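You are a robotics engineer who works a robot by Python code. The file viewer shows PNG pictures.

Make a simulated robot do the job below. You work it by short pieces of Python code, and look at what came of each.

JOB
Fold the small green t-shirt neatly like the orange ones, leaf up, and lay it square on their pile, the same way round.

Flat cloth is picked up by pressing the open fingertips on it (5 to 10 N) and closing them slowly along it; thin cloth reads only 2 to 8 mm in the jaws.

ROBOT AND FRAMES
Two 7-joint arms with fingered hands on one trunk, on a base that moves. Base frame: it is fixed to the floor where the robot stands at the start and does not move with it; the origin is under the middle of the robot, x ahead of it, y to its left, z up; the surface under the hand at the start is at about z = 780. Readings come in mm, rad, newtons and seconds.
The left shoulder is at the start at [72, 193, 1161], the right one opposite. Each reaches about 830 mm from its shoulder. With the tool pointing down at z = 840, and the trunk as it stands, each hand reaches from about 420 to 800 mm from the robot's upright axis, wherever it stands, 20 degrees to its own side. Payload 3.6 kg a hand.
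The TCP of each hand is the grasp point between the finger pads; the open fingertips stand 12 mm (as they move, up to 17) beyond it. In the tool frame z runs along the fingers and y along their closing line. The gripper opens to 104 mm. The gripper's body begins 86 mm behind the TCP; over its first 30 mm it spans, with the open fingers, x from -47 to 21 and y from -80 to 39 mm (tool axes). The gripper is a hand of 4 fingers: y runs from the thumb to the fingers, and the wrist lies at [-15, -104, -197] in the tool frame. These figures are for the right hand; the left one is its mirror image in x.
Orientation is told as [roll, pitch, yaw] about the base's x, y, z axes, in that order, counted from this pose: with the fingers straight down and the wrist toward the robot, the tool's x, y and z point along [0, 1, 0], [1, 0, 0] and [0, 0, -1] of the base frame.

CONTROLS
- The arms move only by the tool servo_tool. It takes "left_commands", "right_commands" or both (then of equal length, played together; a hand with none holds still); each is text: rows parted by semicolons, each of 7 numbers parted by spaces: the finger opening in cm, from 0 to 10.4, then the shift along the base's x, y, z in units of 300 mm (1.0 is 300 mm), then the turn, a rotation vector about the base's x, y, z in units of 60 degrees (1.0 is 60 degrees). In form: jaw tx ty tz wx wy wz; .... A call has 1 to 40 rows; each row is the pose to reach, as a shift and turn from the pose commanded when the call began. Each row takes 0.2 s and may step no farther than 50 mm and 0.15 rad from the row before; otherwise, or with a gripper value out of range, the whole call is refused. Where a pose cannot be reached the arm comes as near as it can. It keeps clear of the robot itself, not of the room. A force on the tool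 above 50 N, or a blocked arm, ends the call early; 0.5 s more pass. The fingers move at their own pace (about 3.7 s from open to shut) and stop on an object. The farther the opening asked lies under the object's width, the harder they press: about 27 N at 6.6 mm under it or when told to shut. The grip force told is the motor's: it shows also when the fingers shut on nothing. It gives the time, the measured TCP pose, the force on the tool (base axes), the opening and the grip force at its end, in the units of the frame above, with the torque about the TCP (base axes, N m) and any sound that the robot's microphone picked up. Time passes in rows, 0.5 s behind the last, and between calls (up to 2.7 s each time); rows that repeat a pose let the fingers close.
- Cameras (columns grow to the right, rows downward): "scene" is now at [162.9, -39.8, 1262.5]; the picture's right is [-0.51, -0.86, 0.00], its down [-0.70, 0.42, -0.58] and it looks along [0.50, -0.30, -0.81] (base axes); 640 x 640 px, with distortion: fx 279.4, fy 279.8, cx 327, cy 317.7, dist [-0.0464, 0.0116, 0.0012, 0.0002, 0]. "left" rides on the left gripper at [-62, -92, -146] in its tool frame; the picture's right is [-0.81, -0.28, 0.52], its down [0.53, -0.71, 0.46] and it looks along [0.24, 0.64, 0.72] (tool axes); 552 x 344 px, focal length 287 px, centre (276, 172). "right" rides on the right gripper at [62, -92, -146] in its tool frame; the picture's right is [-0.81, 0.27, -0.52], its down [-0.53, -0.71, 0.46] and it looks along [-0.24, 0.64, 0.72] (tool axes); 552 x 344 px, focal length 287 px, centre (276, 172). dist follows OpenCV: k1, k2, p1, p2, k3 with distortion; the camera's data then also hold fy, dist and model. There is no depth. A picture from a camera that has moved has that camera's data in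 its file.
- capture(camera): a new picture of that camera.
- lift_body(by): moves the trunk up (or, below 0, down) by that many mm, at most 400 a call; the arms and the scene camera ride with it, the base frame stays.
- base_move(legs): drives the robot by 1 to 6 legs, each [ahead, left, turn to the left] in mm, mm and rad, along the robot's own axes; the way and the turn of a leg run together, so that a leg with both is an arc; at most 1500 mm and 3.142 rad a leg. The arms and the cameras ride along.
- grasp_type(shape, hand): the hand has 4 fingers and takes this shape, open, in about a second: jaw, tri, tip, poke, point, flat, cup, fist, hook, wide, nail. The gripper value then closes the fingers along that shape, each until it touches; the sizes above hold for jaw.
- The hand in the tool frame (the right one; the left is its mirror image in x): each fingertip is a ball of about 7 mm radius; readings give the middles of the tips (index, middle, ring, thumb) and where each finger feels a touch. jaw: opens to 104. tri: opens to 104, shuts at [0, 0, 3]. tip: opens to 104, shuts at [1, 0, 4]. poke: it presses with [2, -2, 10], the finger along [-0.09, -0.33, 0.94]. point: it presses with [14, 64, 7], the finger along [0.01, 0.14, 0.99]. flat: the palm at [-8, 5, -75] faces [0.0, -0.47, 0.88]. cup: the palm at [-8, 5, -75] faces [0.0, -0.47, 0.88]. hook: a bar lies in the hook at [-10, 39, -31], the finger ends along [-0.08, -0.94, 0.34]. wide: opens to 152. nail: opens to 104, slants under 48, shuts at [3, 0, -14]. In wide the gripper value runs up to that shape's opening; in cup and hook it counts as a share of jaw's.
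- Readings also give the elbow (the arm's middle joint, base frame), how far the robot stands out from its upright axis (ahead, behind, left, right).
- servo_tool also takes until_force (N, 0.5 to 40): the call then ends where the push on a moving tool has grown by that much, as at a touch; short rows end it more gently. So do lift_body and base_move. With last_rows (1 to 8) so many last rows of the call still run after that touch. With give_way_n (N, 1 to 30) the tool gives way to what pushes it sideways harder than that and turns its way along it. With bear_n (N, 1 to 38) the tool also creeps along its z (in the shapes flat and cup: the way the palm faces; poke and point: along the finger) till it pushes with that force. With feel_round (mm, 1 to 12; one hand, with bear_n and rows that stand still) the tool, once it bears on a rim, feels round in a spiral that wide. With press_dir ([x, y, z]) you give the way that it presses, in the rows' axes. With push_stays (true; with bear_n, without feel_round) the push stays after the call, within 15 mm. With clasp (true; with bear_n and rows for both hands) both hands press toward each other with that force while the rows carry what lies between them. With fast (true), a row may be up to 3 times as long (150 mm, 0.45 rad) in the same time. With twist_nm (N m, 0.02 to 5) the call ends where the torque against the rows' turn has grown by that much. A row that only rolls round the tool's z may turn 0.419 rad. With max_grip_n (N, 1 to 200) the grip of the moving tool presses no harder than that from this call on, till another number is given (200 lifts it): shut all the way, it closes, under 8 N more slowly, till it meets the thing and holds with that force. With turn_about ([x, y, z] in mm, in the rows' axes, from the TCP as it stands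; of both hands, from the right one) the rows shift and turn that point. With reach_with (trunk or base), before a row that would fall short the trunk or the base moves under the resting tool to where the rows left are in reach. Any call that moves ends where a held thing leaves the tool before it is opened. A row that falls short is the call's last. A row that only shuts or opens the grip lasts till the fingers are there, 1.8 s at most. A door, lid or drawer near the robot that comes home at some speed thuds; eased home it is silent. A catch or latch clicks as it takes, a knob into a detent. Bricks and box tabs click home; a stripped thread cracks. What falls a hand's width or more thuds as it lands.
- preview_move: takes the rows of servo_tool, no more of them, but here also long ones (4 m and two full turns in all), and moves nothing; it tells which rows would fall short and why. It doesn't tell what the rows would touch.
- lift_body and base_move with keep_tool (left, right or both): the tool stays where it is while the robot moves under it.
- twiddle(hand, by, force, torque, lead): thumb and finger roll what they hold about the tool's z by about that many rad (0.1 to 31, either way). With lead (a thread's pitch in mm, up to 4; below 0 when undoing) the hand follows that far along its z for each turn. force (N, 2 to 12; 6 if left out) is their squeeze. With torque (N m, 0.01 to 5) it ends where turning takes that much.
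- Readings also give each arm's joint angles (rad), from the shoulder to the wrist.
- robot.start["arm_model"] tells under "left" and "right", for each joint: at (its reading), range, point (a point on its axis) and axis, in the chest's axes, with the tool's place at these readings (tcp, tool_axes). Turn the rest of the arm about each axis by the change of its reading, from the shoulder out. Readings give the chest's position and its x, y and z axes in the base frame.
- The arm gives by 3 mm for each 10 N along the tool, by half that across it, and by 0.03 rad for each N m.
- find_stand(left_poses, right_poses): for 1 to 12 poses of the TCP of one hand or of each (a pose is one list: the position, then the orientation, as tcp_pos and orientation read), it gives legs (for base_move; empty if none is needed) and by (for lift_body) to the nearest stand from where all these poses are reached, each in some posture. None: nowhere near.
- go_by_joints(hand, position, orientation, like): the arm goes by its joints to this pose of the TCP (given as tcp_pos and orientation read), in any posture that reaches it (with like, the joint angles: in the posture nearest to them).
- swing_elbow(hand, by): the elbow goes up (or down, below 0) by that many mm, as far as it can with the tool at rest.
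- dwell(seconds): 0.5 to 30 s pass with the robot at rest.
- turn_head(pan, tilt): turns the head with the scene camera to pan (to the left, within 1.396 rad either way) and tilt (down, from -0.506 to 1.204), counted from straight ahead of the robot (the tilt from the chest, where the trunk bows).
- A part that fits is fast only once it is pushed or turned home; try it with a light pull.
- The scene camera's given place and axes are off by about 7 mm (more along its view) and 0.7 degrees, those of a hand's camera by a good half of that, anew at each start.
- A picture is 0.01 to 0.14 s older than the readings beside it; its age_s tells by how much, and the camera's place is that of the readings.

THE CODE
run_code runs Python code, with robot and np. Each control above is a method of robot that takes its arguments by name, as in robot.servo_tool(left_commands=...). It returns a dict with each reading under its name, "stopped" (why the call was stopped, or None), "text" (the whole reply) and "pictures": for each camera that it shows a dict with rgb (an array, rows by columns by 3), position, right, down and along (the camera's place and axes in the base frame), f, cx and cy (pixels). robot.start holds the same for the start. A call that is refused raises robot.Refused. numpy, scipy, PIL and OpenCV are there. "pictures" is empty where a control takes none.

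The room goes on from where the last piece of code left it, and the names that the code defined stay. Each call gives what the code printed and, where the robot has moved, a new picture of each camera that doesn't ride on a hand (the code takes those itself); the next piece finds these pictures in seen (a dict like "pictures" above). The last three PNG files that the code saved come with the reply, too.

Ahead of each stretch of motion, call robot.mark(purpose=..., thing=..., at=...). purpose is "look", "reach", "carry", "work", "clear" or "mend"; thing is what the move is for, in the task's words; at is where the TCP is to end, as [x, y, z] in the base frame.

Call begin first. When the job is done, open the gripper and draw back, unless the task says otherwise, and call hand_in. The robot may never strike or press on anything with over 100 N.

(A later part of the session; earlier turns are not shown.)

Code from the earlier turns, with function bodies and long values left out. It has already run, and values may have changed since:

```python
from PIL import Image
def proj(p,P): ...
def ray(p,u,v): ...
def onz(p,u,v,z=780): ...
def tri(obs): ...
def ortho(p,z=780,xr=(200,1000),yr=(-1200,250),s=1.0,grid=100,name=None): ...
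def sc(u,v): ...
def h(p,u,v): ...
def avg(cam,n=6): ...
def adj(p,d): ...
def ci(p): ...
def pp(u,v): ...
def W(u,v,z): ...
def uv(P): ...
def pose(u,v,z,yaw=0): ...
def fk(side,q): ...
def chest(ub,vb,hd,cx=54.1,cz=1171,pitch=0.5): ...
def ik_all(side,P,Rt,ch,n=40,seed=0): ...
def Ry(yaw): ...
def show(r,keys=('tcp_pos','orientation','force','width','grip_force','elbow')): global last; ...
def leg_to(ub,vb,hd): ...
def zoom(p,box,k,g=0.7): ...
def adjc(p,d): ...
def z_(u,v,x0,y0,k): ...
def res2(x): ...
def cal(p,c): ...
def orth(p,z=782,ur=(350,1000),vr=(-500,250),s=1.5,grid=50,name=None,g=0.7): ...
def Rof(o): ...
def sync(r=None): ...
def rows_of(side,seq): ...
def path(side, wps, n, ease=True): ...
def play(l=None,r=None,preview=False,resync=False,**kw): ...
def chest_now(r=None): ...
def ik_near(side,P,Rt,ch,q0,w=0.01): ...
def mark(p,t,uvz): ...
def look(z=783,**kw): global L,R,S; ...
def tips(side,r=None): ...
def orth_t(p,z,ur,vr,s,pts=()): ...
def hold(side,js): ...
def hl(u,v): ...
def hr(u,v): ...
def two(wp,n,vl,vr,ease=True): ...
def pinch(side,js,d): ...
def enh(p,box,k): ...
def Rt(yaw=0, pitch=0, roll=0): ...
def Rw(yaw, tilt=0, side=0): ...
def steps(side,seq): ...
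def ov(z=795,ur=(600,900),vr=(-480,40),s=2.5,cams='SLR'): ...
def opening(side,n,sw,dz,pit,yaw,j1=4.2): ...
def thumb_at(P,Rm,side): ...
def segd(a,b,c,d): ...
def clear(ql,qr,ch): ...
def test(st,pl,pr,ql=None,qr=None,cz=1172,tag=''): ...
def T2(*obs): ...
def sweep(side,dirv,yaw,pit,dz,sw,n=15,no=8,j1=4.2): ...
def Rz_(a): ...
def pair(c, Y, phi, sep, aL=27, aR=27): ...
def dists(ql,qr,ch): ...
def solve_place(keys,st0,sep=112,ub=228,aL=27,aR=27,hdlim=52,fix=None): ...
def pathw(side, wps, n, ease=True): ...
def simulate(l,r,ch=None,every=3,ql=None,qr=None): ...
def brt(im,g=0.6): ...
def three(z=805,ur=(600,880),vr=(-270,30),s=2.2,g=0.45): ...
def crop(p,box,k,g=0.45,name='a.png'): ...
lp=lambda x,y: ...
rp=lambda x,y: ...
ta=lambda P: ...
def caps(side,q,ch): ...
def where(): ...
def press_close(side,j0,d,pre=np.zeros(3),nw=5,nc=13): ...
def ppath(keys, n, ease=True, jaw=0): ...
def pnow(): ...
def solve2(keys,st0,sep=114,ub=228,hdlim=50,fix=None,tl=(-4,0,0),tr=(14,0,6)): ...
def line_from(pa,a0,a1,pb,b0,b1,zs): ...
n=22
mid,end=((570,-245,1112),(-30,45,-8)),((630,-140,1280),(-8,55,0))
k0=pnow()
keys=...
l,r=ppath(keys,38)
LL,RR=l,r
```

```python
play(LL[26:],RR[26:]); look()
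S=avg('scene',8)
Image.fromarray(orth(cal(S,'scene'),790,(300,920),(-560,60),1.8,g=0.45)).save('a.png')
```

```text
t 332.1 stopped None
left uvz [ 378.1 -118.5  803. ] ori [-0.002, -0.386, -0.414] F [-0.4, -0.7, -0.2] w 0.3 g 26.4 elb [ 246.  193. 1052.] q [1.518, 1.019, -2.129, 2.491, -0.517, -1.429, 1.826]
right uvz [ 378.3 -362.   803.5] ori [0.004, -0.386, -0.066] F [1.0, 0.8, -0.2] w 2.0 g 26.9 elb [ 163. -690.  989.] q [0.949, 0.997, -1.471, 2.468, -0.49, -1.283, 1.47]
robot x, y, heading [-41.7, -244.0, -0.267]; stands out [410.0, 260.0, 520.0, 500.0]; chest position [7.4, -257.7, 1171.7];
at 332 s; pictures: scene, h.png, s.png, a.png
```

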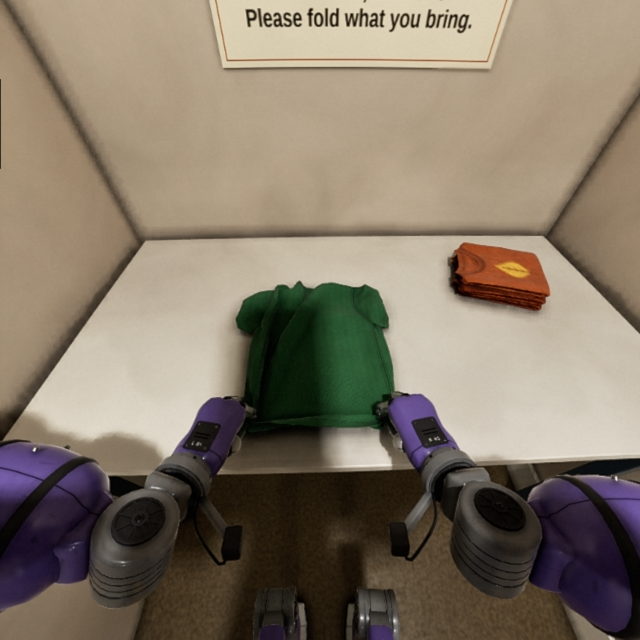

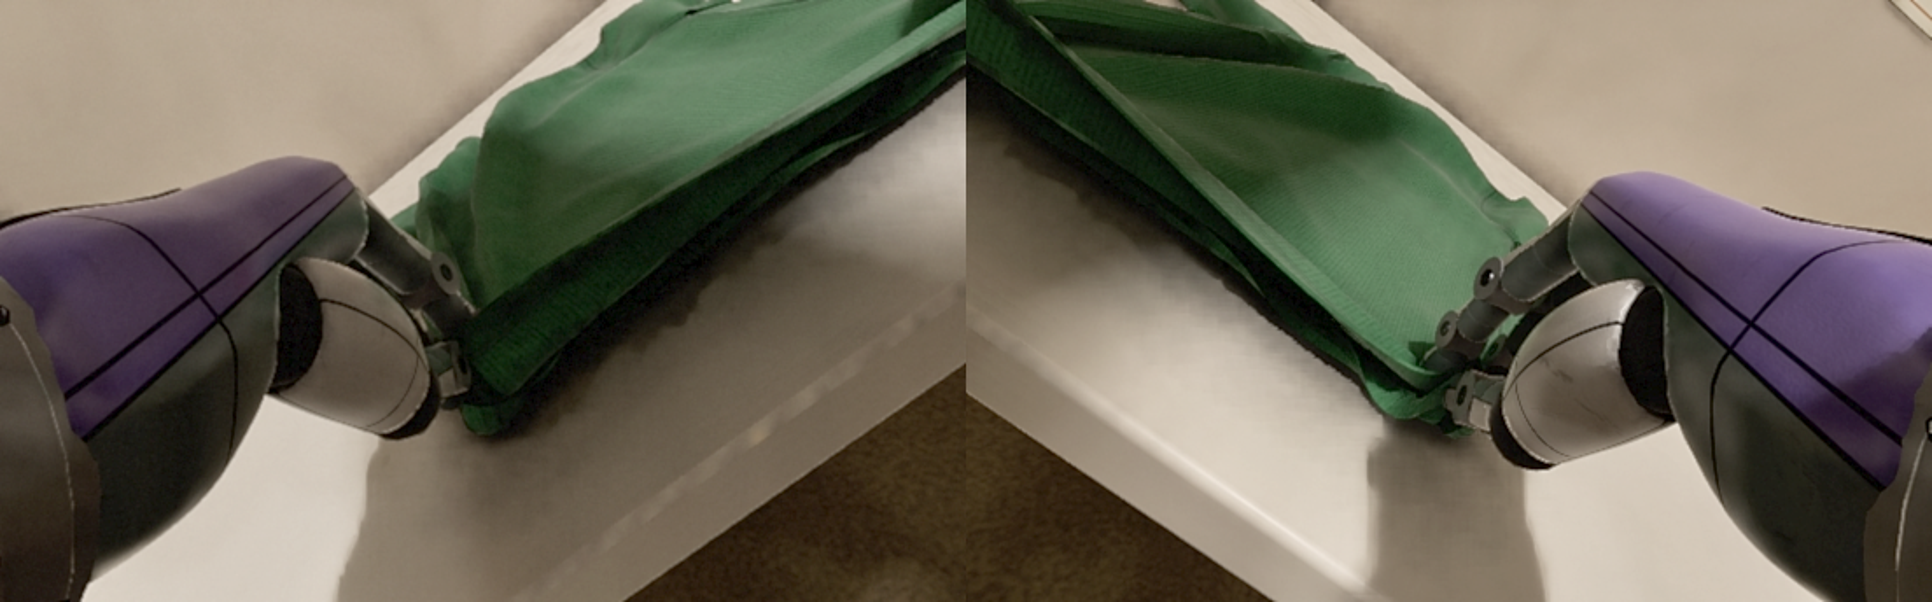

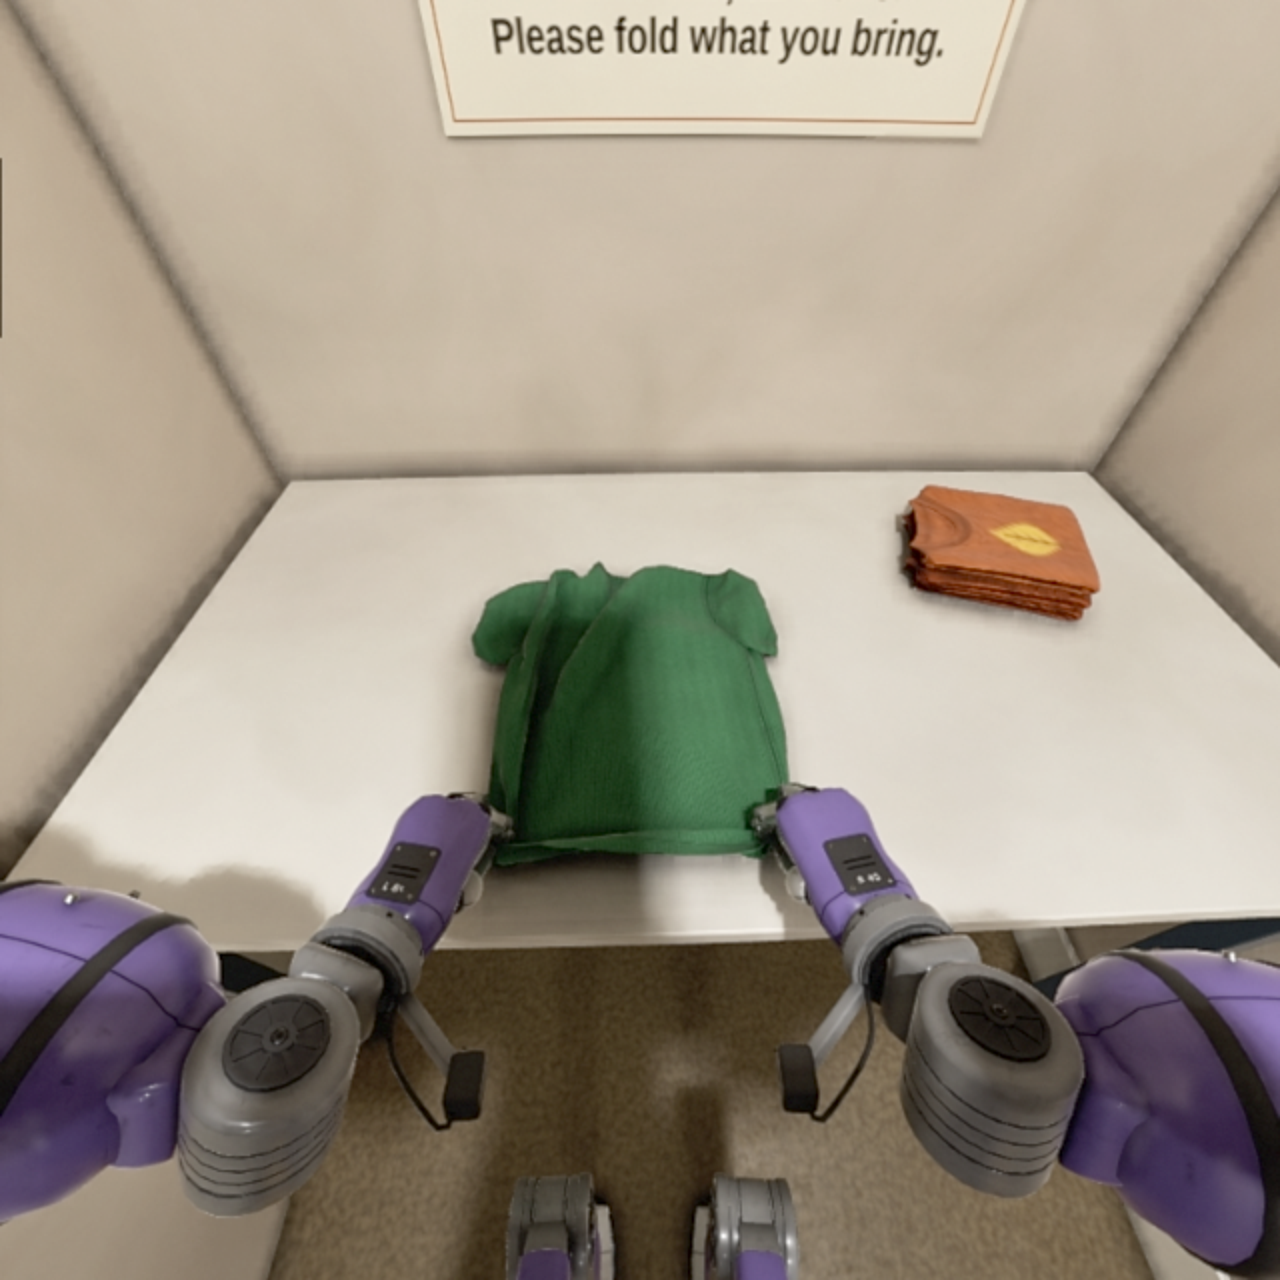

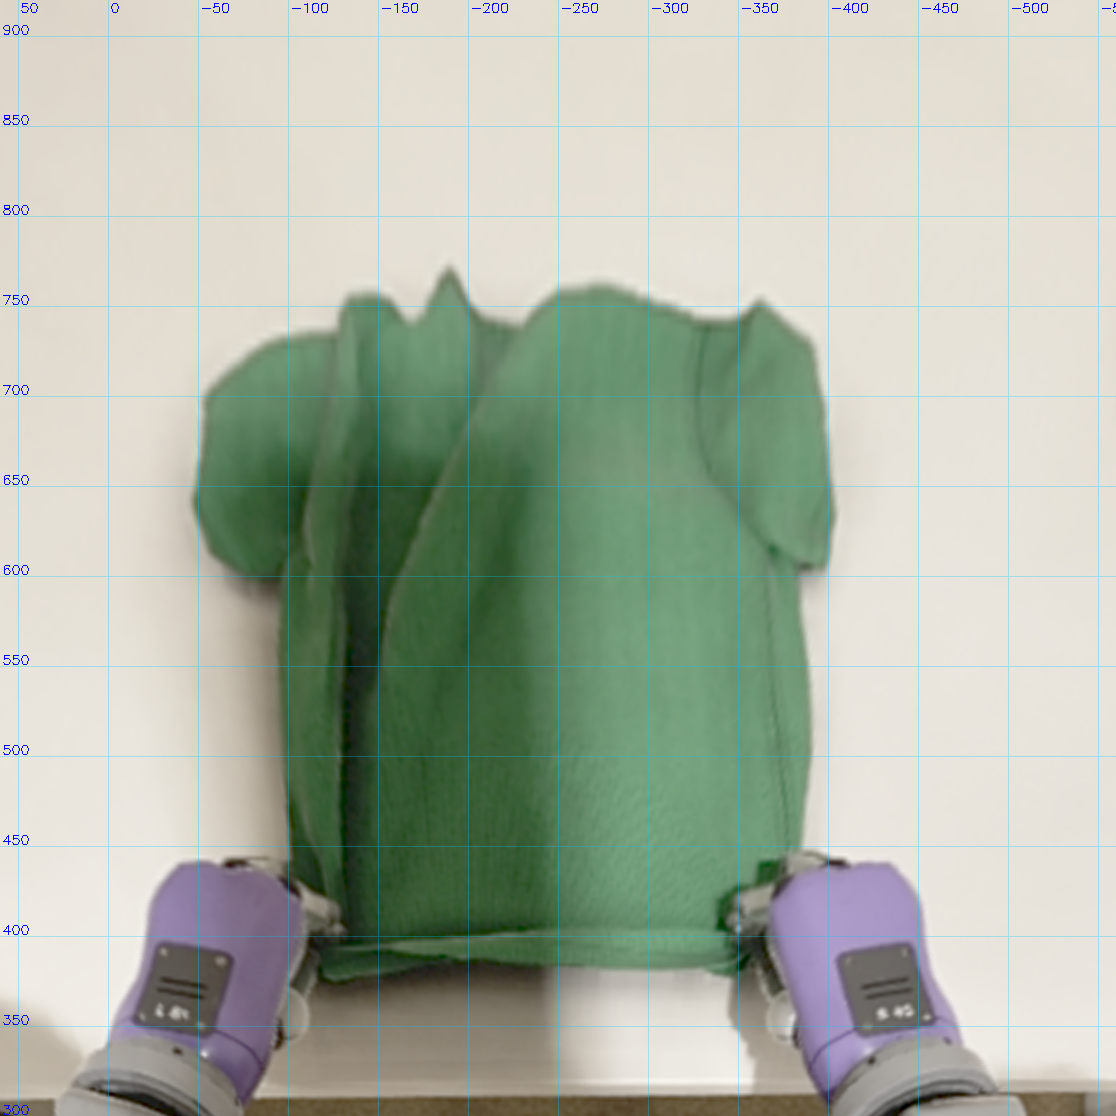

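```python
R=avg('right',8); L=avg('left',8)
crop(R,(190,110,370,290),6,name='a.png'); crop(L,(200,120,380,290),6,name='b.png'); crop(S,(360,370,420,440),14,name='c.png')
print(tips('right').round(),tips('left').round())
```

```text
[[ 388. -349.  804.]
 [ 392. -371.  803.]
 [ 387. -387.  805.]
 [ 382. -361.  806.]] [[ 380. -127.  801.]
 [ 386. -108.  804.]
 [ 385.  -92.  802.]
 [ 386. -119.  812.]]
at 332 s; pictures: a.png, b.png, c.png
```

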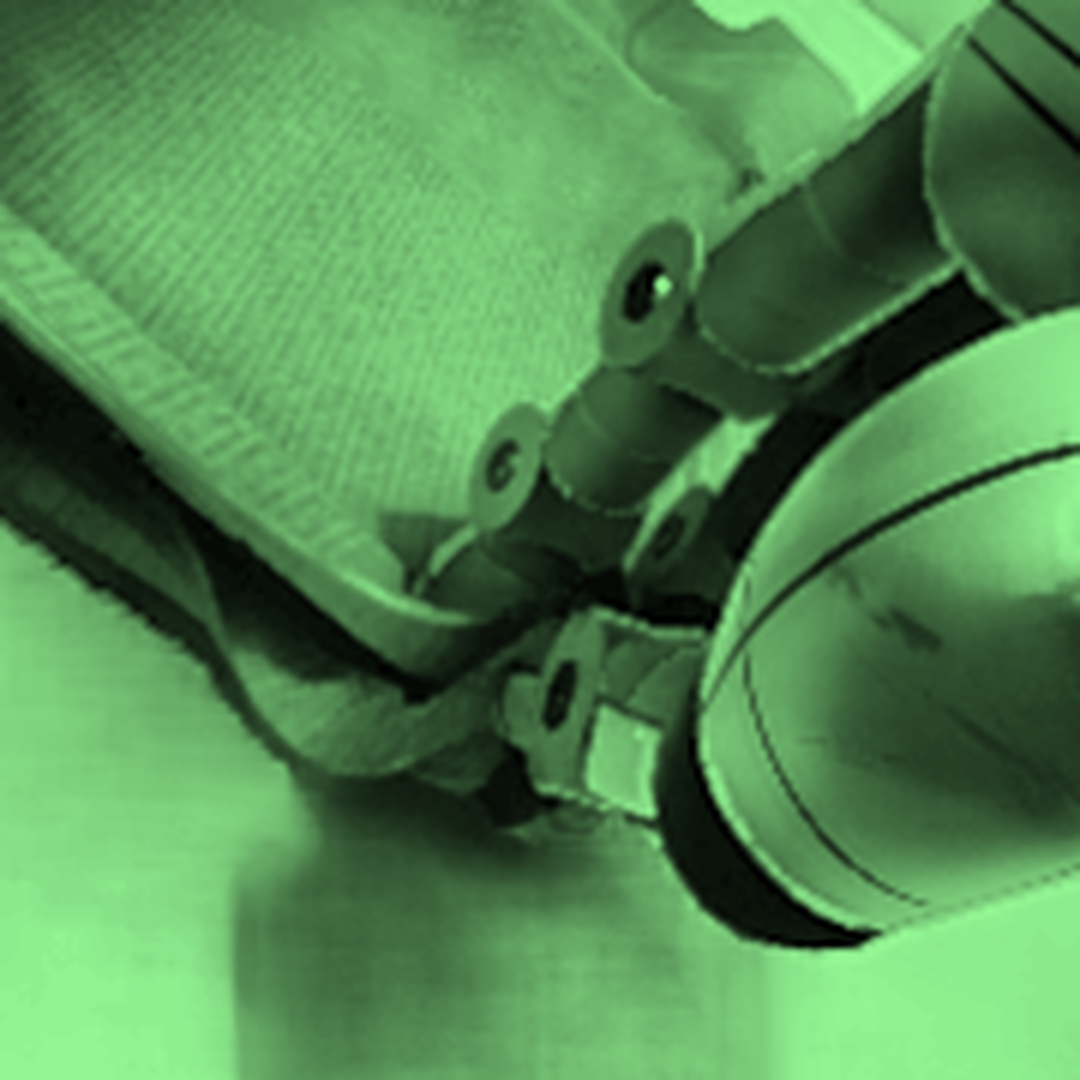

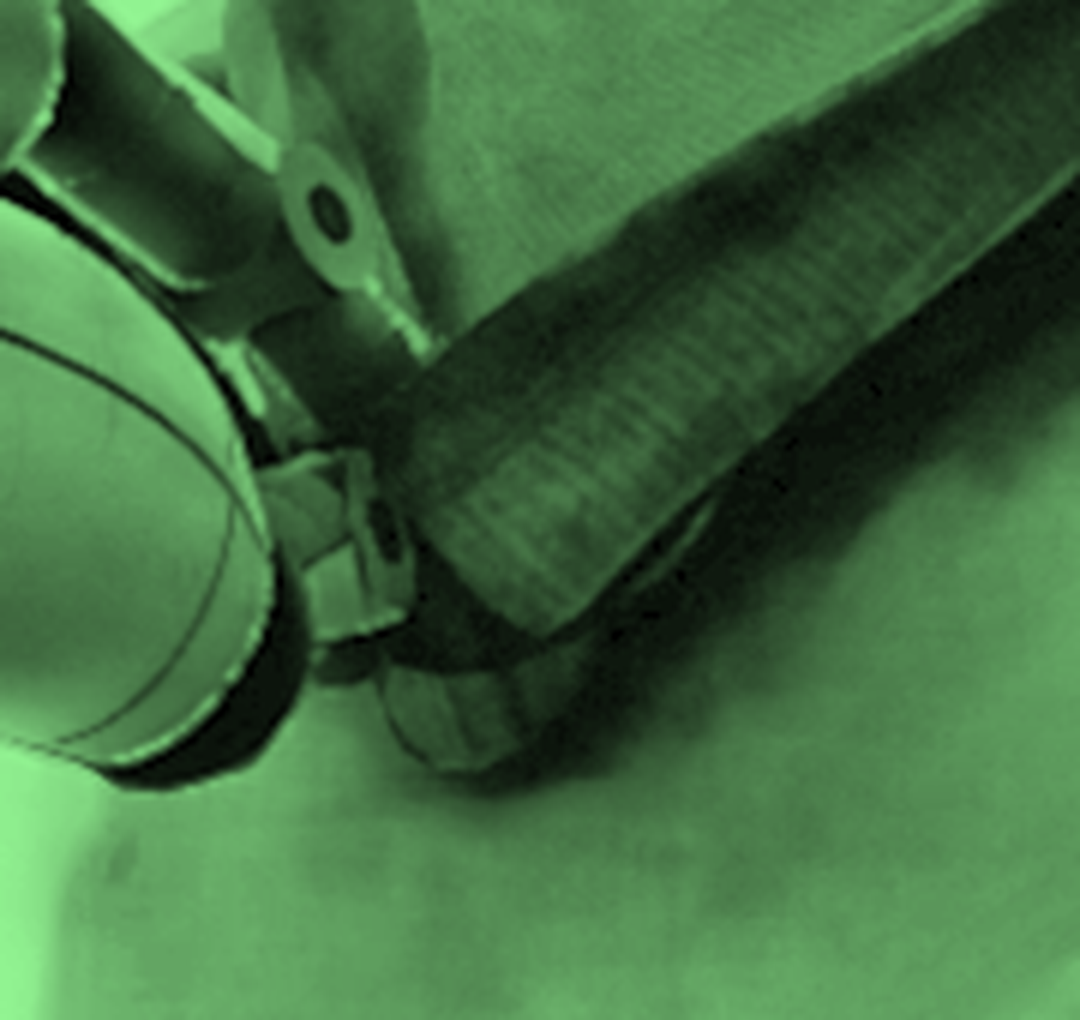

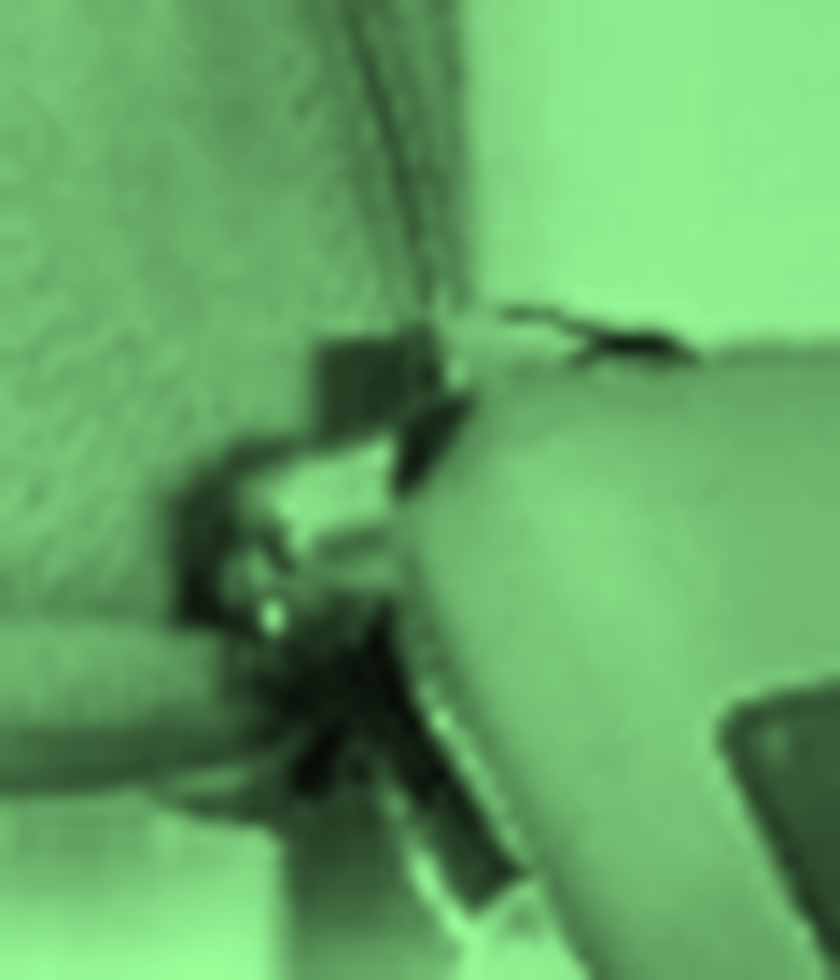

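```python
k0=pnow()
up=[k0,(0.35,(520,-240,1010),0,244,(-8,42,0),(8,42,0)),(0.68,(690,-240,1275),0,244,(-6,56,0),(8,54,0)),(1,(865,-240,1310),0,246,(-6,62,0),(8,60,0))]
l1,r1=ppath(up,26)
print(steps('left',l1),steps('right',r1)); ql,qr=simulate(l1,r1,every=5); play(l1,r1,preview=True)
dn=[(0,*up[-1][1:]),(0.14,(820,-240,1272),0,246,(-6,60,0),(8,58,0)),(0.42,(655,-240,1150),0,246,(-7,52,0),(8,52,0)),(0.75,(470,-240,940),0,246,(-10,40,0),(10,40,0)),(0.9,(395,-240,840),0,246,(-13,33,0),(13,33,0)),(1,(352,-240,805),0,246,(-14,32,0),(14,32,0))]
l2,r2=ppath(dn,28); simulate(l2,r2,every=4,ql=ql,qr=qr)
```

```text
(np.float64(55.49598532210911), 0.04191854898504923) (np.float64(55.495985322109114), 0.040400810886673855)
0 0.0 [ 1.5  1.  -2.1  2.5 -0.5 -1.4  1.8] 0.0 [ 1.   1.  -1.5  2.5 -0.5 -1.3  1.5] arm-arm 137 cam/cam vl 250 vr -744 umax 440 zmin 877
5 0.155 [ 1.   1.1 -1.2  2.5 -0.4 -1.2  1.5] 0.073 [ 1.   1.  -1.2  2.5 -0.4 -1.3  1.4] arm-arm 136 cam/cam vl 261 vr -740 umax 509 zmin 928
10 0.0 [ 1.2  0.9 -0.7  2.5  0.  -1.3  1.1] 0.0 [ 1.3  0.8 -0.9  2.4 -0.  -1.3  1.1] arm-arm 132 cam/cam vl 231 vr -717 umax 594 zmin 957
15 0.0 [ 1.7  0.6 -0.7  2.   0.3 -1.2  0.8] 0.0 [ 1.8  0.6 -0.8  1.9  0.3 -1.2  0.8] arm-arm 128 cam/cam vl 166 vr -660 umax 718 zmin 1046
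20 0.0 [ 1.9  0.5 -0.7  1.4  0.2 -0.8  0.7] 0.0 [ 2.   0.4 -0.8  1.3  0.3 -0.8  0.7] arm-arm 129 cam/cam vl 112 vr -603 umax 832 zmin 1079
25 0.0 [ 2.1  0.3 -0.8  0.8  0.3 -0.5  0.6] 0.0 [ 2.1  0.2 -0.9  0.7  0.4 -0.4  0.5] arm-arm 130 cam/cam vl 54 vr -534 umax 909 zmin 1114
left hand would fall short: row 3, 4, 5, 6, 7, 8, 9, 10, 11, 12, 13, 14, 15, 16, 17 (row 3: joint 4 at its end (1 is at the shoulder); short by 19.0 mm and 0.035 rad; another posture of the arm reaches the last pose; with reach_with the robot looks for a place from which the rows are in reach)
right hand would fall short: row 5, 6, 7, 8, 9, 10, 11 (row 5: joint 4 at its end (1 is at the shoulder); short by 25.0 mm and 0.035 rad; another posture of the arm reaches the last pose; with reach_with the robot looks for a place from which the rows are in reach)
left fingertips at the last pose, as now bent (base frame): [[812.0, -330.0, 1312.0], [820.0, -313.0, 1313.0], [823.0, -297.0, 1311.0], [813.0, -321.0, 1322.0]]
right fingertips at the last pose, as now bent (base frame): [[763.0, -550.0, 1317.0], [762.0, -572.0, 1317.0], [752.0, -587.0, 1313.0], [754.0, -560.0, 1314.0]]
0 0.0 [ 2.   0.3 -0.8  0.9  0.3 -0.5  0.6] 0.0 [ 2.1  0.2 -0.9  0.7  0.4 -0.4  0.6] arm-arm 130 cam/cam vl 60 vr -542 umax 905 zmin 1114
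4 0.0 [ 1.9  0.4 -0.7  1.2  0.2 -0.7  0.7] 0.0 [ 2.   0.3 -0.8  1.1  0.3 -0.6  0.7] arm-arm 130 cam/cam vl 93 vr -581 umax 870 zmin 1076
8 0.0 [ 1.7  0.6 -0.7  1.7  0.2 -0.9  0.8] 0.0 [ 1.7  0.5 -0.8  1.6  0.2 -0.9  0.8] arm-arm 131 cam/cam vl 144 vr -635 umax 790 zmin 1020
12 0.0 [ 1.4  0.8 -0.7  2.2  0.1 -1.1  0.9] 0.0 [ 1.5  0.7 -0.8  2.1  0.1 -1.1  0.9] arm-arm 134 cam/cam vl 195 vr -684 umax 682 zmin 972
16 0.0 [ 1.   0.9 -0.7  2.5 -0.1 -1.2  1.1] 0.0 [ 1.1  0.8 -0.8  2.5 -0.1 -1.2  1.1] arm-arm 141 cam/cam vl 234 vr -718 umax 582 zmin 933
20 0.13 [ 0.4  1.  -0.7  2.5 -0.5 -1.   1.2] 0.066 [ 0.6  0.9 -0.9  2.5 -0.5 -1.1  1.2] arm-arm 156 cam/cam vl 243 vr -730 umax 502 zmin 903
24 0.0 [ 0.1  1.  -0.7  2.5 -0.8 -0.9  1.3] 0.0 [ 0.4  1.  -1.   2.5 -0.7 -1.   1.3] arm-arm 167 cam/cam vl 246 vr -740 umax 433 zmin 869
27 0.0 [ 0.   1.  -0.7  2.5 -0.9 -0.9  1.4] 0.0 [ 0.3  1.  -1.   2.4 -0.9 -1.   1.4] arm-arm 170 cam/cam vl 246 vr -741 umax 405 zmin 849
at 332 s; pictures: scene
```

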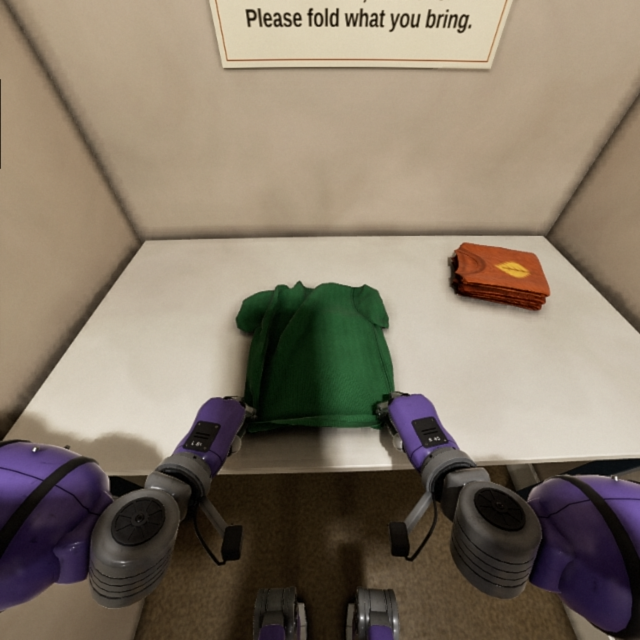

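```python
mark('mend','green t-shirt, lift it to lay it flat again',(865,-240,1310))
r=robot.lift_body(by=110); show(r); sync(); print(r['chest axes'],r['trunk travel left (down, up)'])
k0=pnow(); print(k0)
up=[k0,(0.3,(520,-240,1070),0,244,(-8,42,0),(8,42,0)),(0.64,(690,-240,1280),0,244,(-6,56,0),(8,54,0)),(1,(865,-240,1310),0,246,(-6,60,0),(8,58,0))]
l1,r1=ppath(up,24)
print(steps('left',l1),steps('right',r1)); ql,qr=simulate(l1,r1,every=5); play(l1,r1,preview=True)
dn=[(0,*up[-1][1:]),(0.14,(820,-240,1272),0,246,(-6,58,0),(8,56,0)),(0.42,(655,-240,1150),0,246,(-7,52,0),(8,52,0)),(0.75,(470,-240,940),0,246,(-10,40,0),(10,40,0)),(0.9,(395,-240,840),0,246,(-13,30,0),(13,30,0)),(1,(352,-240,805),0,246,(-14,26,0),(14,26,0))]
l2,r2=ppath(dn,28); simulate(l2,r2,every=4,ql=ql,qr=qr)
```

```text
t 334.1 stopped None
left uvz [ 377.6 -117.9  911.4] ori [0.0, -0.381, -0.417] F [-0.3, -0.5, -0.5] w 0.3 g 27.2 elb [ 104.  192. 1099.] q [0.436, 0.995, -1.08, 2.365, -0.398, -1.107, 1.347]
right uvz [ 377.3 -361.4  911.7] ori [0.005, -0.384, -0.066] F [0.5, 1.1, -0.4] w 2.0 g 26.6 elb [  37. -638. 1040.] q [0.168, 0.745, -0.74, 2.339, -0.325, -1.014, 0.974]
robot x, y, heading [-41.8, -244.0, -0.267]; stands out [400.0, 260.0, 510.0, 460.0]; chest position [-36.3, -245.8, 1288.9]; 
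[[0.9361, -0.255, -0.2421], [0.2628, 0.9648, 0.0], [0.2336, -0.0636, 0.9703]] [-506.0, 30.0]
(0, (np.float64(377.4368249851457), np.float64(-239.62539127799562), np.float64(911.55)), np.float64(-0.056055884151533064), 243.48178576641007, (np.float64(-9.9), np.float64(21.8), np.float64(-0.0)), (np.float64(10.2), np.float64(22.0), np.float64(0.3)))
(np.float64(48.45180953451457), 0.049507902776259306) (np.float64(48.45180953451457), 0.04895291475257935)
0 0.0 [ 0.5  1.  -1.1  2.4 -0.4 -1.1  1.3] 0.0 [ 0.2  0.7 -0.7  2.3 -0.3 -1.   1. ] arm-arm 137 cam/cam vl 246 vr -691 umax 442 zmin 984
5 0.0 [ 0.6  1.  -1.   2.3 -0.3 -1.1  1.3] 0.0 [ 0.4  0.7 -0.7  2.3 -0.3 -1.   0.9] arm-arm 134 cam/cam vl 240 vr -677 umax 523 zmin 981
10 0.0 [ 1.   0.8 -0.9  2.2 -0.1 -1.   1.1] 0.0 [ 0.9  0.6 -0.6  2.1 -0.  -1.   0.8] arm-arm 131 cam/cam vl 211 vr -652 umax 641 zmin 1026
15 0.0 [ 1.4  0.6 -0.9  1.6  0.  -0.8  1. ] 0.0 [ 1.3  0.4 -0.6  1.6  0.1 -0.8  0.7] arm-arm 128 cam/cam vl 151 vr -603 umax 769 zmin 1106
20 0.0 [ 1.6  0.3 -0.9  1.  -0.  -0.4  1. ] 0.0 [ 1.6  0.2 -0.7  0.8  0.2 -0.4  0.6] arm-arm 129 cam/cam vl 76 vr -541 umax 871 zmin 1179
23 0.0 [ 1.7  0.1 -0.9  0.4 -0.1 -0.1  1. ] 0.072 [ 1.8  0.  -1.1  0.2  0.5 -0.   0.6] arm-arm 129 cam/cam vl 15 vr -488 umax 909 zmin 1224
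right hand would fall short: row 24 (row 24: the arm is stretched; short by 8.0 mm and 0.0 rad; the last pose is in reach with the trunk moved by -50.0 mm; with reach_with the robot looks for a place from which the rows are in reach)
left fingertips at the last pose, as now bent (base frame): [[812.0, -330.0, 1312.0], [820.0, -313.0, 1315.0], [823.0, -297.0, 1313.0], [814.0, -321.0, 1323.0]]
right fingertips at the last pose, as now bent (base frame): [[764.0, -551.0, 1318.0], [762.0, -573.0, 1318.0], [753.0, -588.0, 1315.0], [755.0, -561.0, 1315.0]]
0 0.0 [ 1.7  0.2 -0.9  0.5 -0.1 -0.2  1. ] 0.027 [ 1.8  0.  -1.2  0.2  0.6 -0.   0.6] arm-arm 130 cam/cam vl 27 vr -488 umax 904 zmin 1213
4 0.0 [ 1.5  0.3 -0.9  1.  -0.1 -0.4  1. ] 0.0 [ 1.6  0.2 -0.8  0.9  0.1 -0.4  0.7] arm-arm 130 cam/cam vl 77 vr -551 umax 871 zmin 1163
8 0.0 [ 1.3  0.5 -0.8  1.5 -0.1 -0.7  1. ] 0.0 [ 1.3  0.4 -0.7  1.4 -0.  -0.6  0.8] arm-arm 131 cam/cam vl 136 vr -605 umax 791 zmin 1090
12 0.0 [ 0.9  0.7 -0.8  1.9 -0.2 -0.8  1.1] 0.0 [ 0.9  0.5 -0.7  1.9 -0.2 -0.8  0.9] arm-arm 134 cam/cam vl 185 vr -644 umax 682 zmin 1019
16 0.0 [ 0.6  0.8 -0.8  2.1 -0.5 -0.8  1.3] 0.0 [ 0.5  0.6 -0.7  2.1 -0.4 -0.8  1. ] arm-arm 141 cam/cam vl 211 vr -664 umax 581 zmin 977
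20 0.0 [ 0.3  0.8 -0.9  2.1 -0.8 -0.8  1.5] 0.0 [ 0.2  0.6 -0.7  2.1 -0.7 -0.7  1.2] arm-arm 153 cam/cam vl 218 vr -667 umax 495 zmin 936
24 0.0 [ 0.2  0.8 -0.9  2.  -0.8 -0.7  1.5] 0.0 [ 0.   0.7 -0.7  2.  -0.7 -0.6  1.2] arm-arm 164 cam/cam vl 217 vr -668 umax 434 zmin 879
27 0.0 [ 0.1  0.8 -0.9  2.  -0.9 -0.7  1.6] 0.0 [-0.   0.7 -0.7  2.  -0.8 -0.6  1.2] arm-arm 165 cam/cam vl 217 vr -668 umax 407 zmin 864
at 335 s; pictures: scene
```

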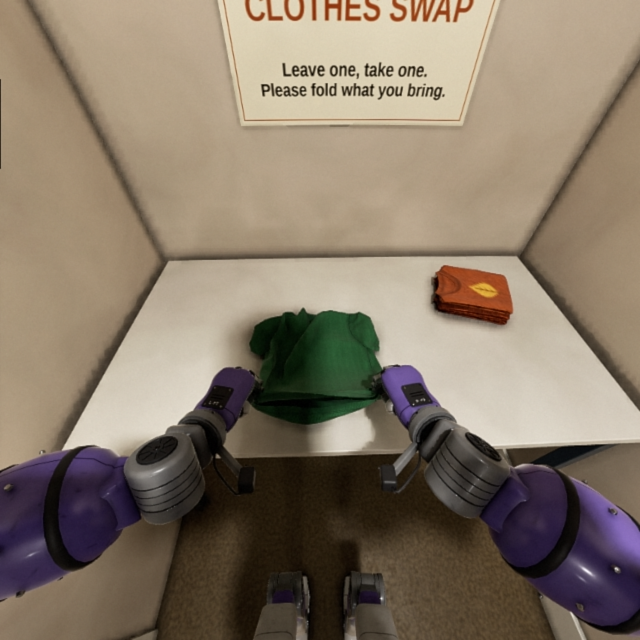

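```python
r=robot.base_move(legs=[[60,0,0.0]]); show(r); sync(); where()
k0=pnow()
up=[k0,(0.3,(545,-240,1075),0,244,(-8,42,0),(8,42,0)),(0.64,(700,-240,1285),0,244,(-6,56,0),(8,54,0)),(1,(865,-240,1312),0,246,(-6,58,0),(8,56,0))]
l1,r1=ppath(up,24)
print(steps('left',l1),steps('right',r1)); ql,qr=simulate(l1,r1,every=6)
pv=robot.preview_move(left_commands=rows_of('left',l1),right_commands=rows_of('right',r1))['text']; print(pv)
if pv.startswith('every'): play(l1,r1); look()
```

```text
t 335.9 stopped None
left uvz [ 438.5 -119.4  911.9] ori [0.0, -0.382, -0.417] F [-0.2, -0.5, 0.1] w 0.3 g 27.3 elb [ 163.  190. 1099.] q [0.438, 0.995, -1.082, 2.367, -0.401, -1.107, 1.351]
right uvz [ 438.7 -363.2  912.1] ori [0.005, -0.388, -0.066] F [0.8, 0.9, -0.2] w 2.0 g 27.2 elb [  96. -640. 1041.] q [0.169, 0.747, -0.74, 2.339, -0.326, -1.012, 0.976]
robot x, y, heading [12.5, -260.1, -0.265]; stands out [410.0, 260.0, 510.0, 470.0]; chest position [22.6, -261.8, 1288.9]; 
base [  75. -249.    0.] -1.3
(np.float64(47.3782741577431), 0.049272868943309615) (np.float64(47.37827415774311), 0.048476814767265744)
0 0.0 [ 0.4  1.  -1.1  2.4 -0.4 -1.1  1.4] 0.0 [ 0.2  0.7 -0.7  2.4 -0.3 -1.   1. ] arm-arm 137 cam/cam vl 246 vr -694 umax 500 zmin 985
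6 0.0 [ 0.6  1.  -0.9  2.4 -0.4 -1.1  1.3] 0.0 [ 0.4  0.7 -0.7  2.4 -0.3 -1.1  0.9] arm-arm 134 cam/cam vl 244 vr -681 umax 574 zmin 982
12 0.0 [ 1.2  0.8 -0.8  2.2  0.  -1.1  1.1] 0.0 [ 1.1  0.5 -0.6  2.1  0.1 -1.1  0.7] arm-arm 129 cam/cam vl 205 vr -646 umax 706 zmin 1055
18 0.0 [ 1.4  0.6 -0.8  1.6  0.1 -0.8  0.9] 0.0 [ 1.4  0.4 -0.6  1.5  0.1 -0.8  0.6] arm-arm 129 cam/cam vl 143 vr -596 umax 839 zmin 1117
23 0.0 [ 1.6  0.4 -0.9  1.1  0.1 -0.5  0.9] 0.0 [ 1.5  0.2 -0.7  1.   0.2 -0.5  0.6] arm-arm 130 cam/cam vl 96 vr -558 umax 911 zmin 1164
every row is in reach
left fingertips at the last pose, as now bent (base frame): [[810.0, -329.0, 1313.0], [818.0, -312.0, 1316.0], [822.0, -296.0, 1314.0], [812.0, -321.0, 1324.0]]
right fingertips at the last pose, as now bent (base frame): [[762.0, -550.0, 1319.0], [761.0, -572.0, 1319.0], [751.0, -587.0, 1316.0], [753.0, -560.0, 1316.0]]
t 342.0 stopped None
left uvz [ 864.  -116.6 1312. ] ori [-0.005, -1.016, -0.346] F [-0.3, -0.5, -0.4] w 0.3 g 26.8 elb [ 400.   41. 1227.] q [1.56, 0.412, -0.869, 1.126, 0.063, -0.529, 0.894]
right uvz [ 864.1 -363.3 1312.9] ori [-0.009, -0.977, -0.094] F [0.4, 1.3, -0.4] w 2.0 g 26.8 elb [ 399. -501. 1217.] q [1.525, 0.223, -0.646, 1.028, 0.183, -0.525, 0.525]
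robot x, y, heading [12.7, -260.1, -0.265]; stands out [820.0, 260.0, 380.0, 320.0]; chest position [21.7, -261.6, 1288.6];
at 343 s; pictures: scene, h.png, s.png
```

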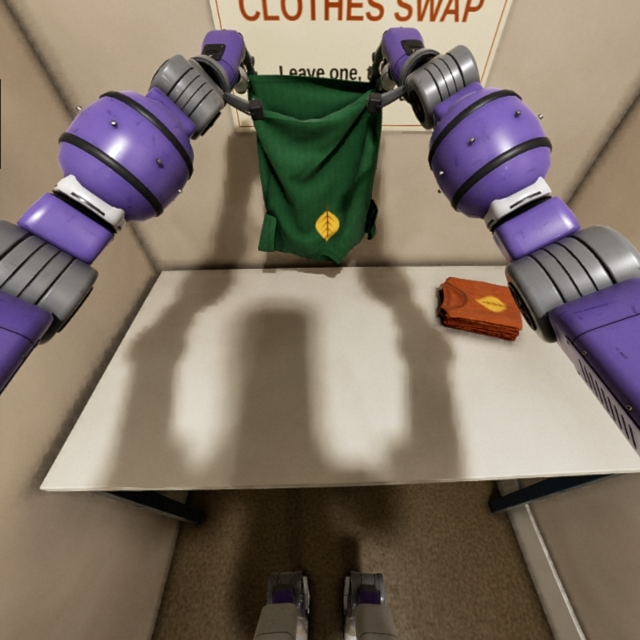

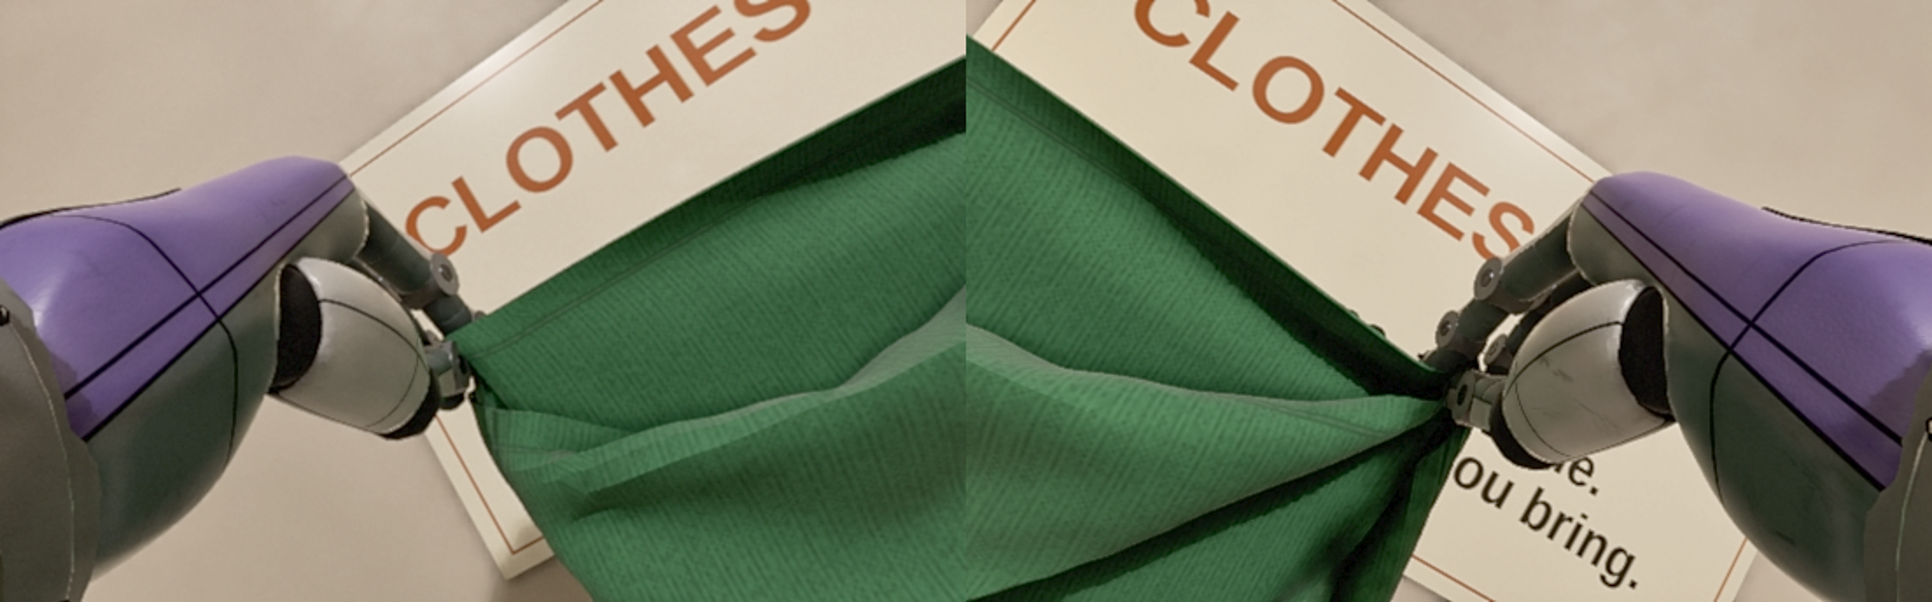

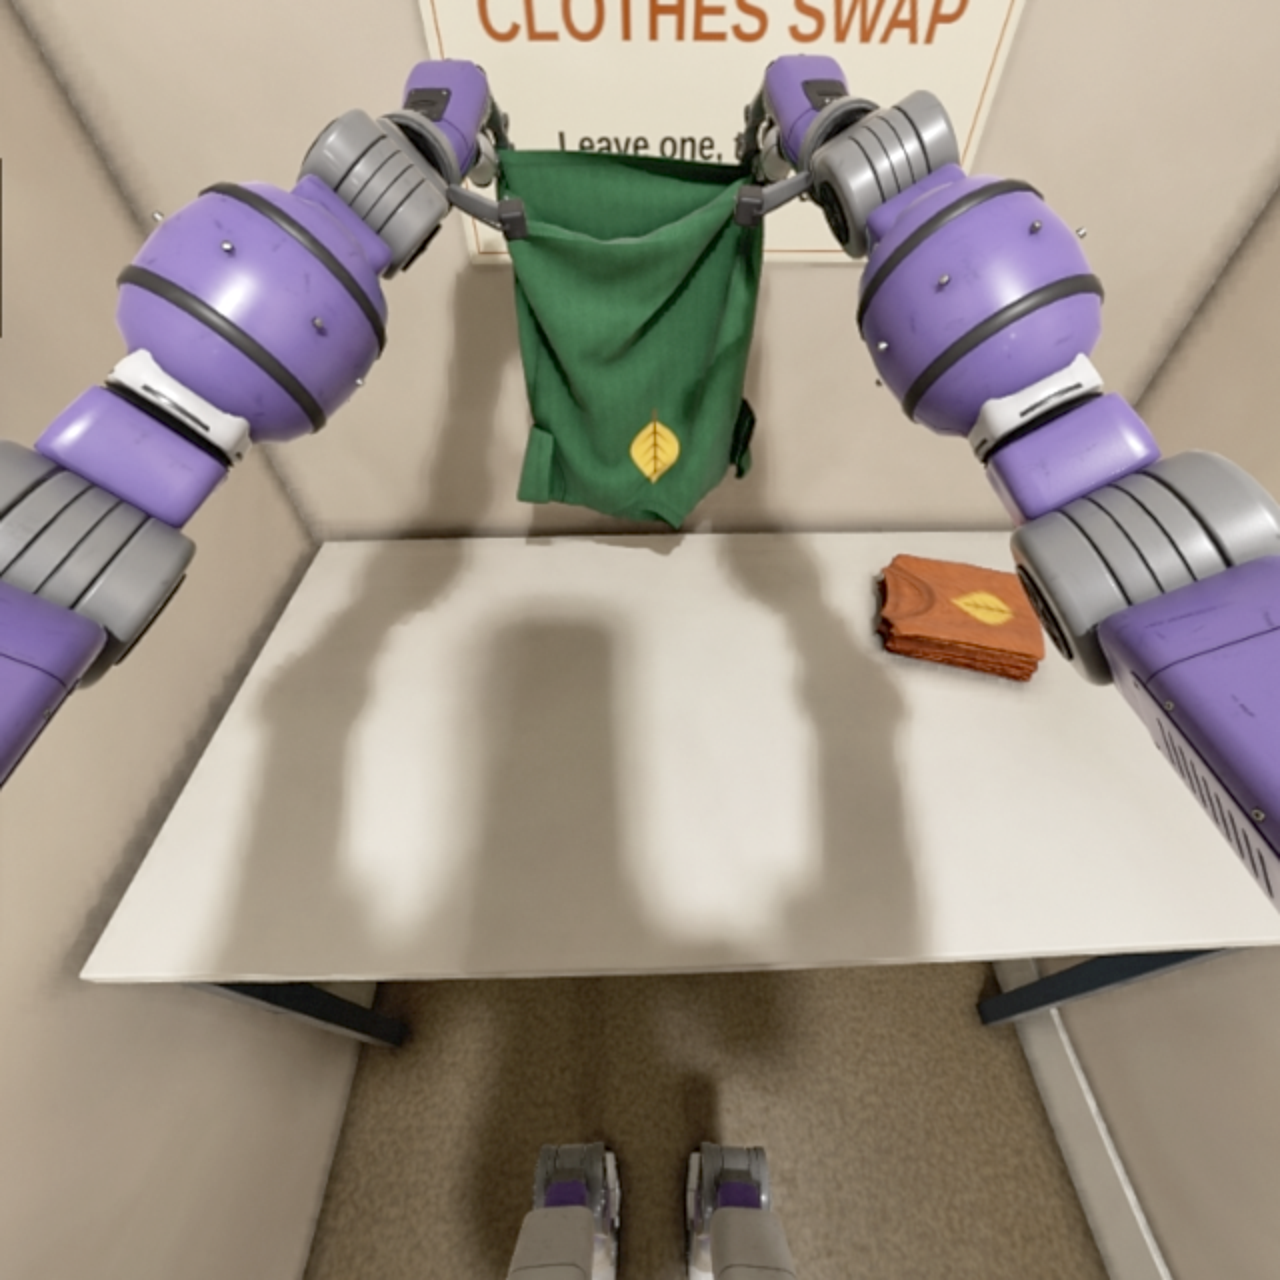

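```python
S=avg('scene',10); crop(S,(235,60,400,285),5,name='a.png')
```

```text
at 343 s; pictures: a.png
```

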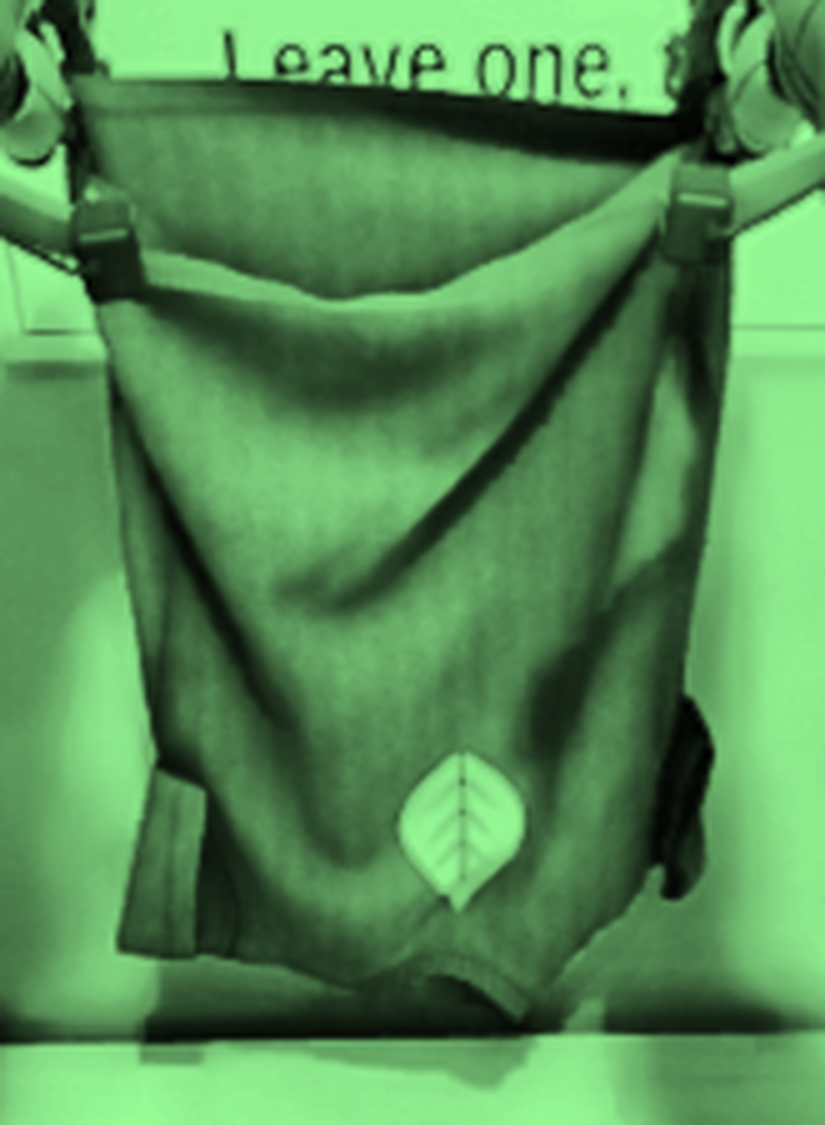

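```python
mark('mend','green t-shirt, lay it face down with the collar trailing',(348,-225,805))
k0=pnow()
dn=[k0,(0.13,(858,-232,1262),0,246,(-6,58,0),(8,56,0)),(0.24,(795,-228,1226),0,246,(-6,56,0),(8,55,0)),(0.44,(660,-225,1142),0,246,(-7,52,0),(8,52,0)),(0.75,(475,-225,945),0,246,(-10,40,0),(10,40,0)),(0.9,(392,-225,840),0,246,(-13,30,0),(13,30,0)),(1,(348,-225,805),0,246,(-14,25,0),(14,25,0))]
l2,r2=ppath(dn,30); print(steps('left',l2)); simulate(l2,r2,every=5)
pv=robot.preview_move(left_commands=rows_of('left',l2),right_commands=rows_of('right',r2))['text']; print(pv)
if pv.startswith('every'):
    play(l2,r2); look(); S=avg('scene',8)
    Image.fromarray(orth(cal(S,'scene'),790,(300,920),(-560,60),1.8,g=0.45)).save('a.png')
```

```text
(np.float64(37.15993971697616), 0.045614845721036044)
0 0.0 [ 1.5  0.4 -0.9  1.1  0.  -0.5  0.9] 0.0 [ 1.5  0.2 -0.6  1.   0.2 -0.5  0.5] arm-arm 130 cam/cam vl 96 vr -554 umax 910 zmin 1157
5 0.0 [ 1.4  0.4 -0.8  1.2 -0.1 -0.5  1. ] 0.0 [ 1.4  0.2 -0.6  1.1  0.  -0.5  0.6] arm-arm 130 cam/cam vl 106 vr -553 umax 900 zmin 1117
10 0.0 [ 1.1  0.7 -0.8  1.8 -0.1 -0.8  1.1] 0.0 [ 1.   0.4 -0.5  1.8 -0.1 -0.8  0.7] arm-arm 131 cam/cam vl 177 vr -595 umax 779 zmin 1022
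15 0.0 [ 0.6  0.9 -0.7  2.2 -0.4 -0.9  1.2] 0.0 [ 0.5  0.5 -0.5  2.2 -0.3 -0.9  0.8] arm-arm 136 cam/cam vl 225 vr -622 umax 644 zmin 955
20 0.0 [ 0.2  0.9 -0.8  2.3 -0.8 -0.9  1.5] 0.0 [-0.   0.5 -0.5  2.3 -0.6 -0.6  0.9] arm-arm 148 cam/cam vl 239 vr -627 umax 528 zmin 949
25 0.0 [-0.   0.9 -0.9  2.1 -1.  -0.8  1.7] 0.0 [-0.3  0.5 -0.5  2.1 -0.8 -0.5  1. ] arm-arm 163 cam/cam vl 235 vr -620 umax 440 zmin 885
29 0.0 [-0.1  0.9 -0.9  2.1 -1.1 -0.8  1.7] 0.0 [-0.4  0.5 -0.5  2.1 -0.8 -0.4  1. ] arm-arm 165 cam/cam vl 234 vr -618 umax 403 zmin 866
every row is in reach
left fingertips at the last pose, as now bent (base frame): [[311.0, -191.0, 804.0], [322.0, -175.0, 806.0], [327.0, -159.0, 805.0], [320.0, -185.0, 815.0]]
right fingertips at the last pose, as now bent (base frame): [[265.0, -410.0, 807.0], [265.0, -432.0, 806.0], [257.0, -448.0, 807.0], [256.0, -421.0, 808.0]]
t 349.3 stopped None
left uvz [ 347.6 -101.8  805.6] ori [0.0, -0.442, -0.483] F [-0.5, -0.4, 0.0] w 0.6 g 27.4 elb [  56.  177. 1081.] q [-0.117, 0.908, -0.878, 2.094, -1.072, -0.77, 1.677]
right uvz [ 346.7 -347.6  805.7] ori [0.003, -0.438, 0.005] F [0.7, 0.9, 0.0] w 2.0 g 27.3 elb [ -38. -574. 1035.] q [-0.337, 0.496, -0.527, 2.082, -0.857, -0.463, 1.079]
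robot x, y, heading [12.7, -260.1, -0.265]; stands out [310.0, 260.0, 500.0, 400.0]; chest position [21.8, -261.6, 1288.2];
at 349 s; pictures: scene, h.png, s.png, a.png
```

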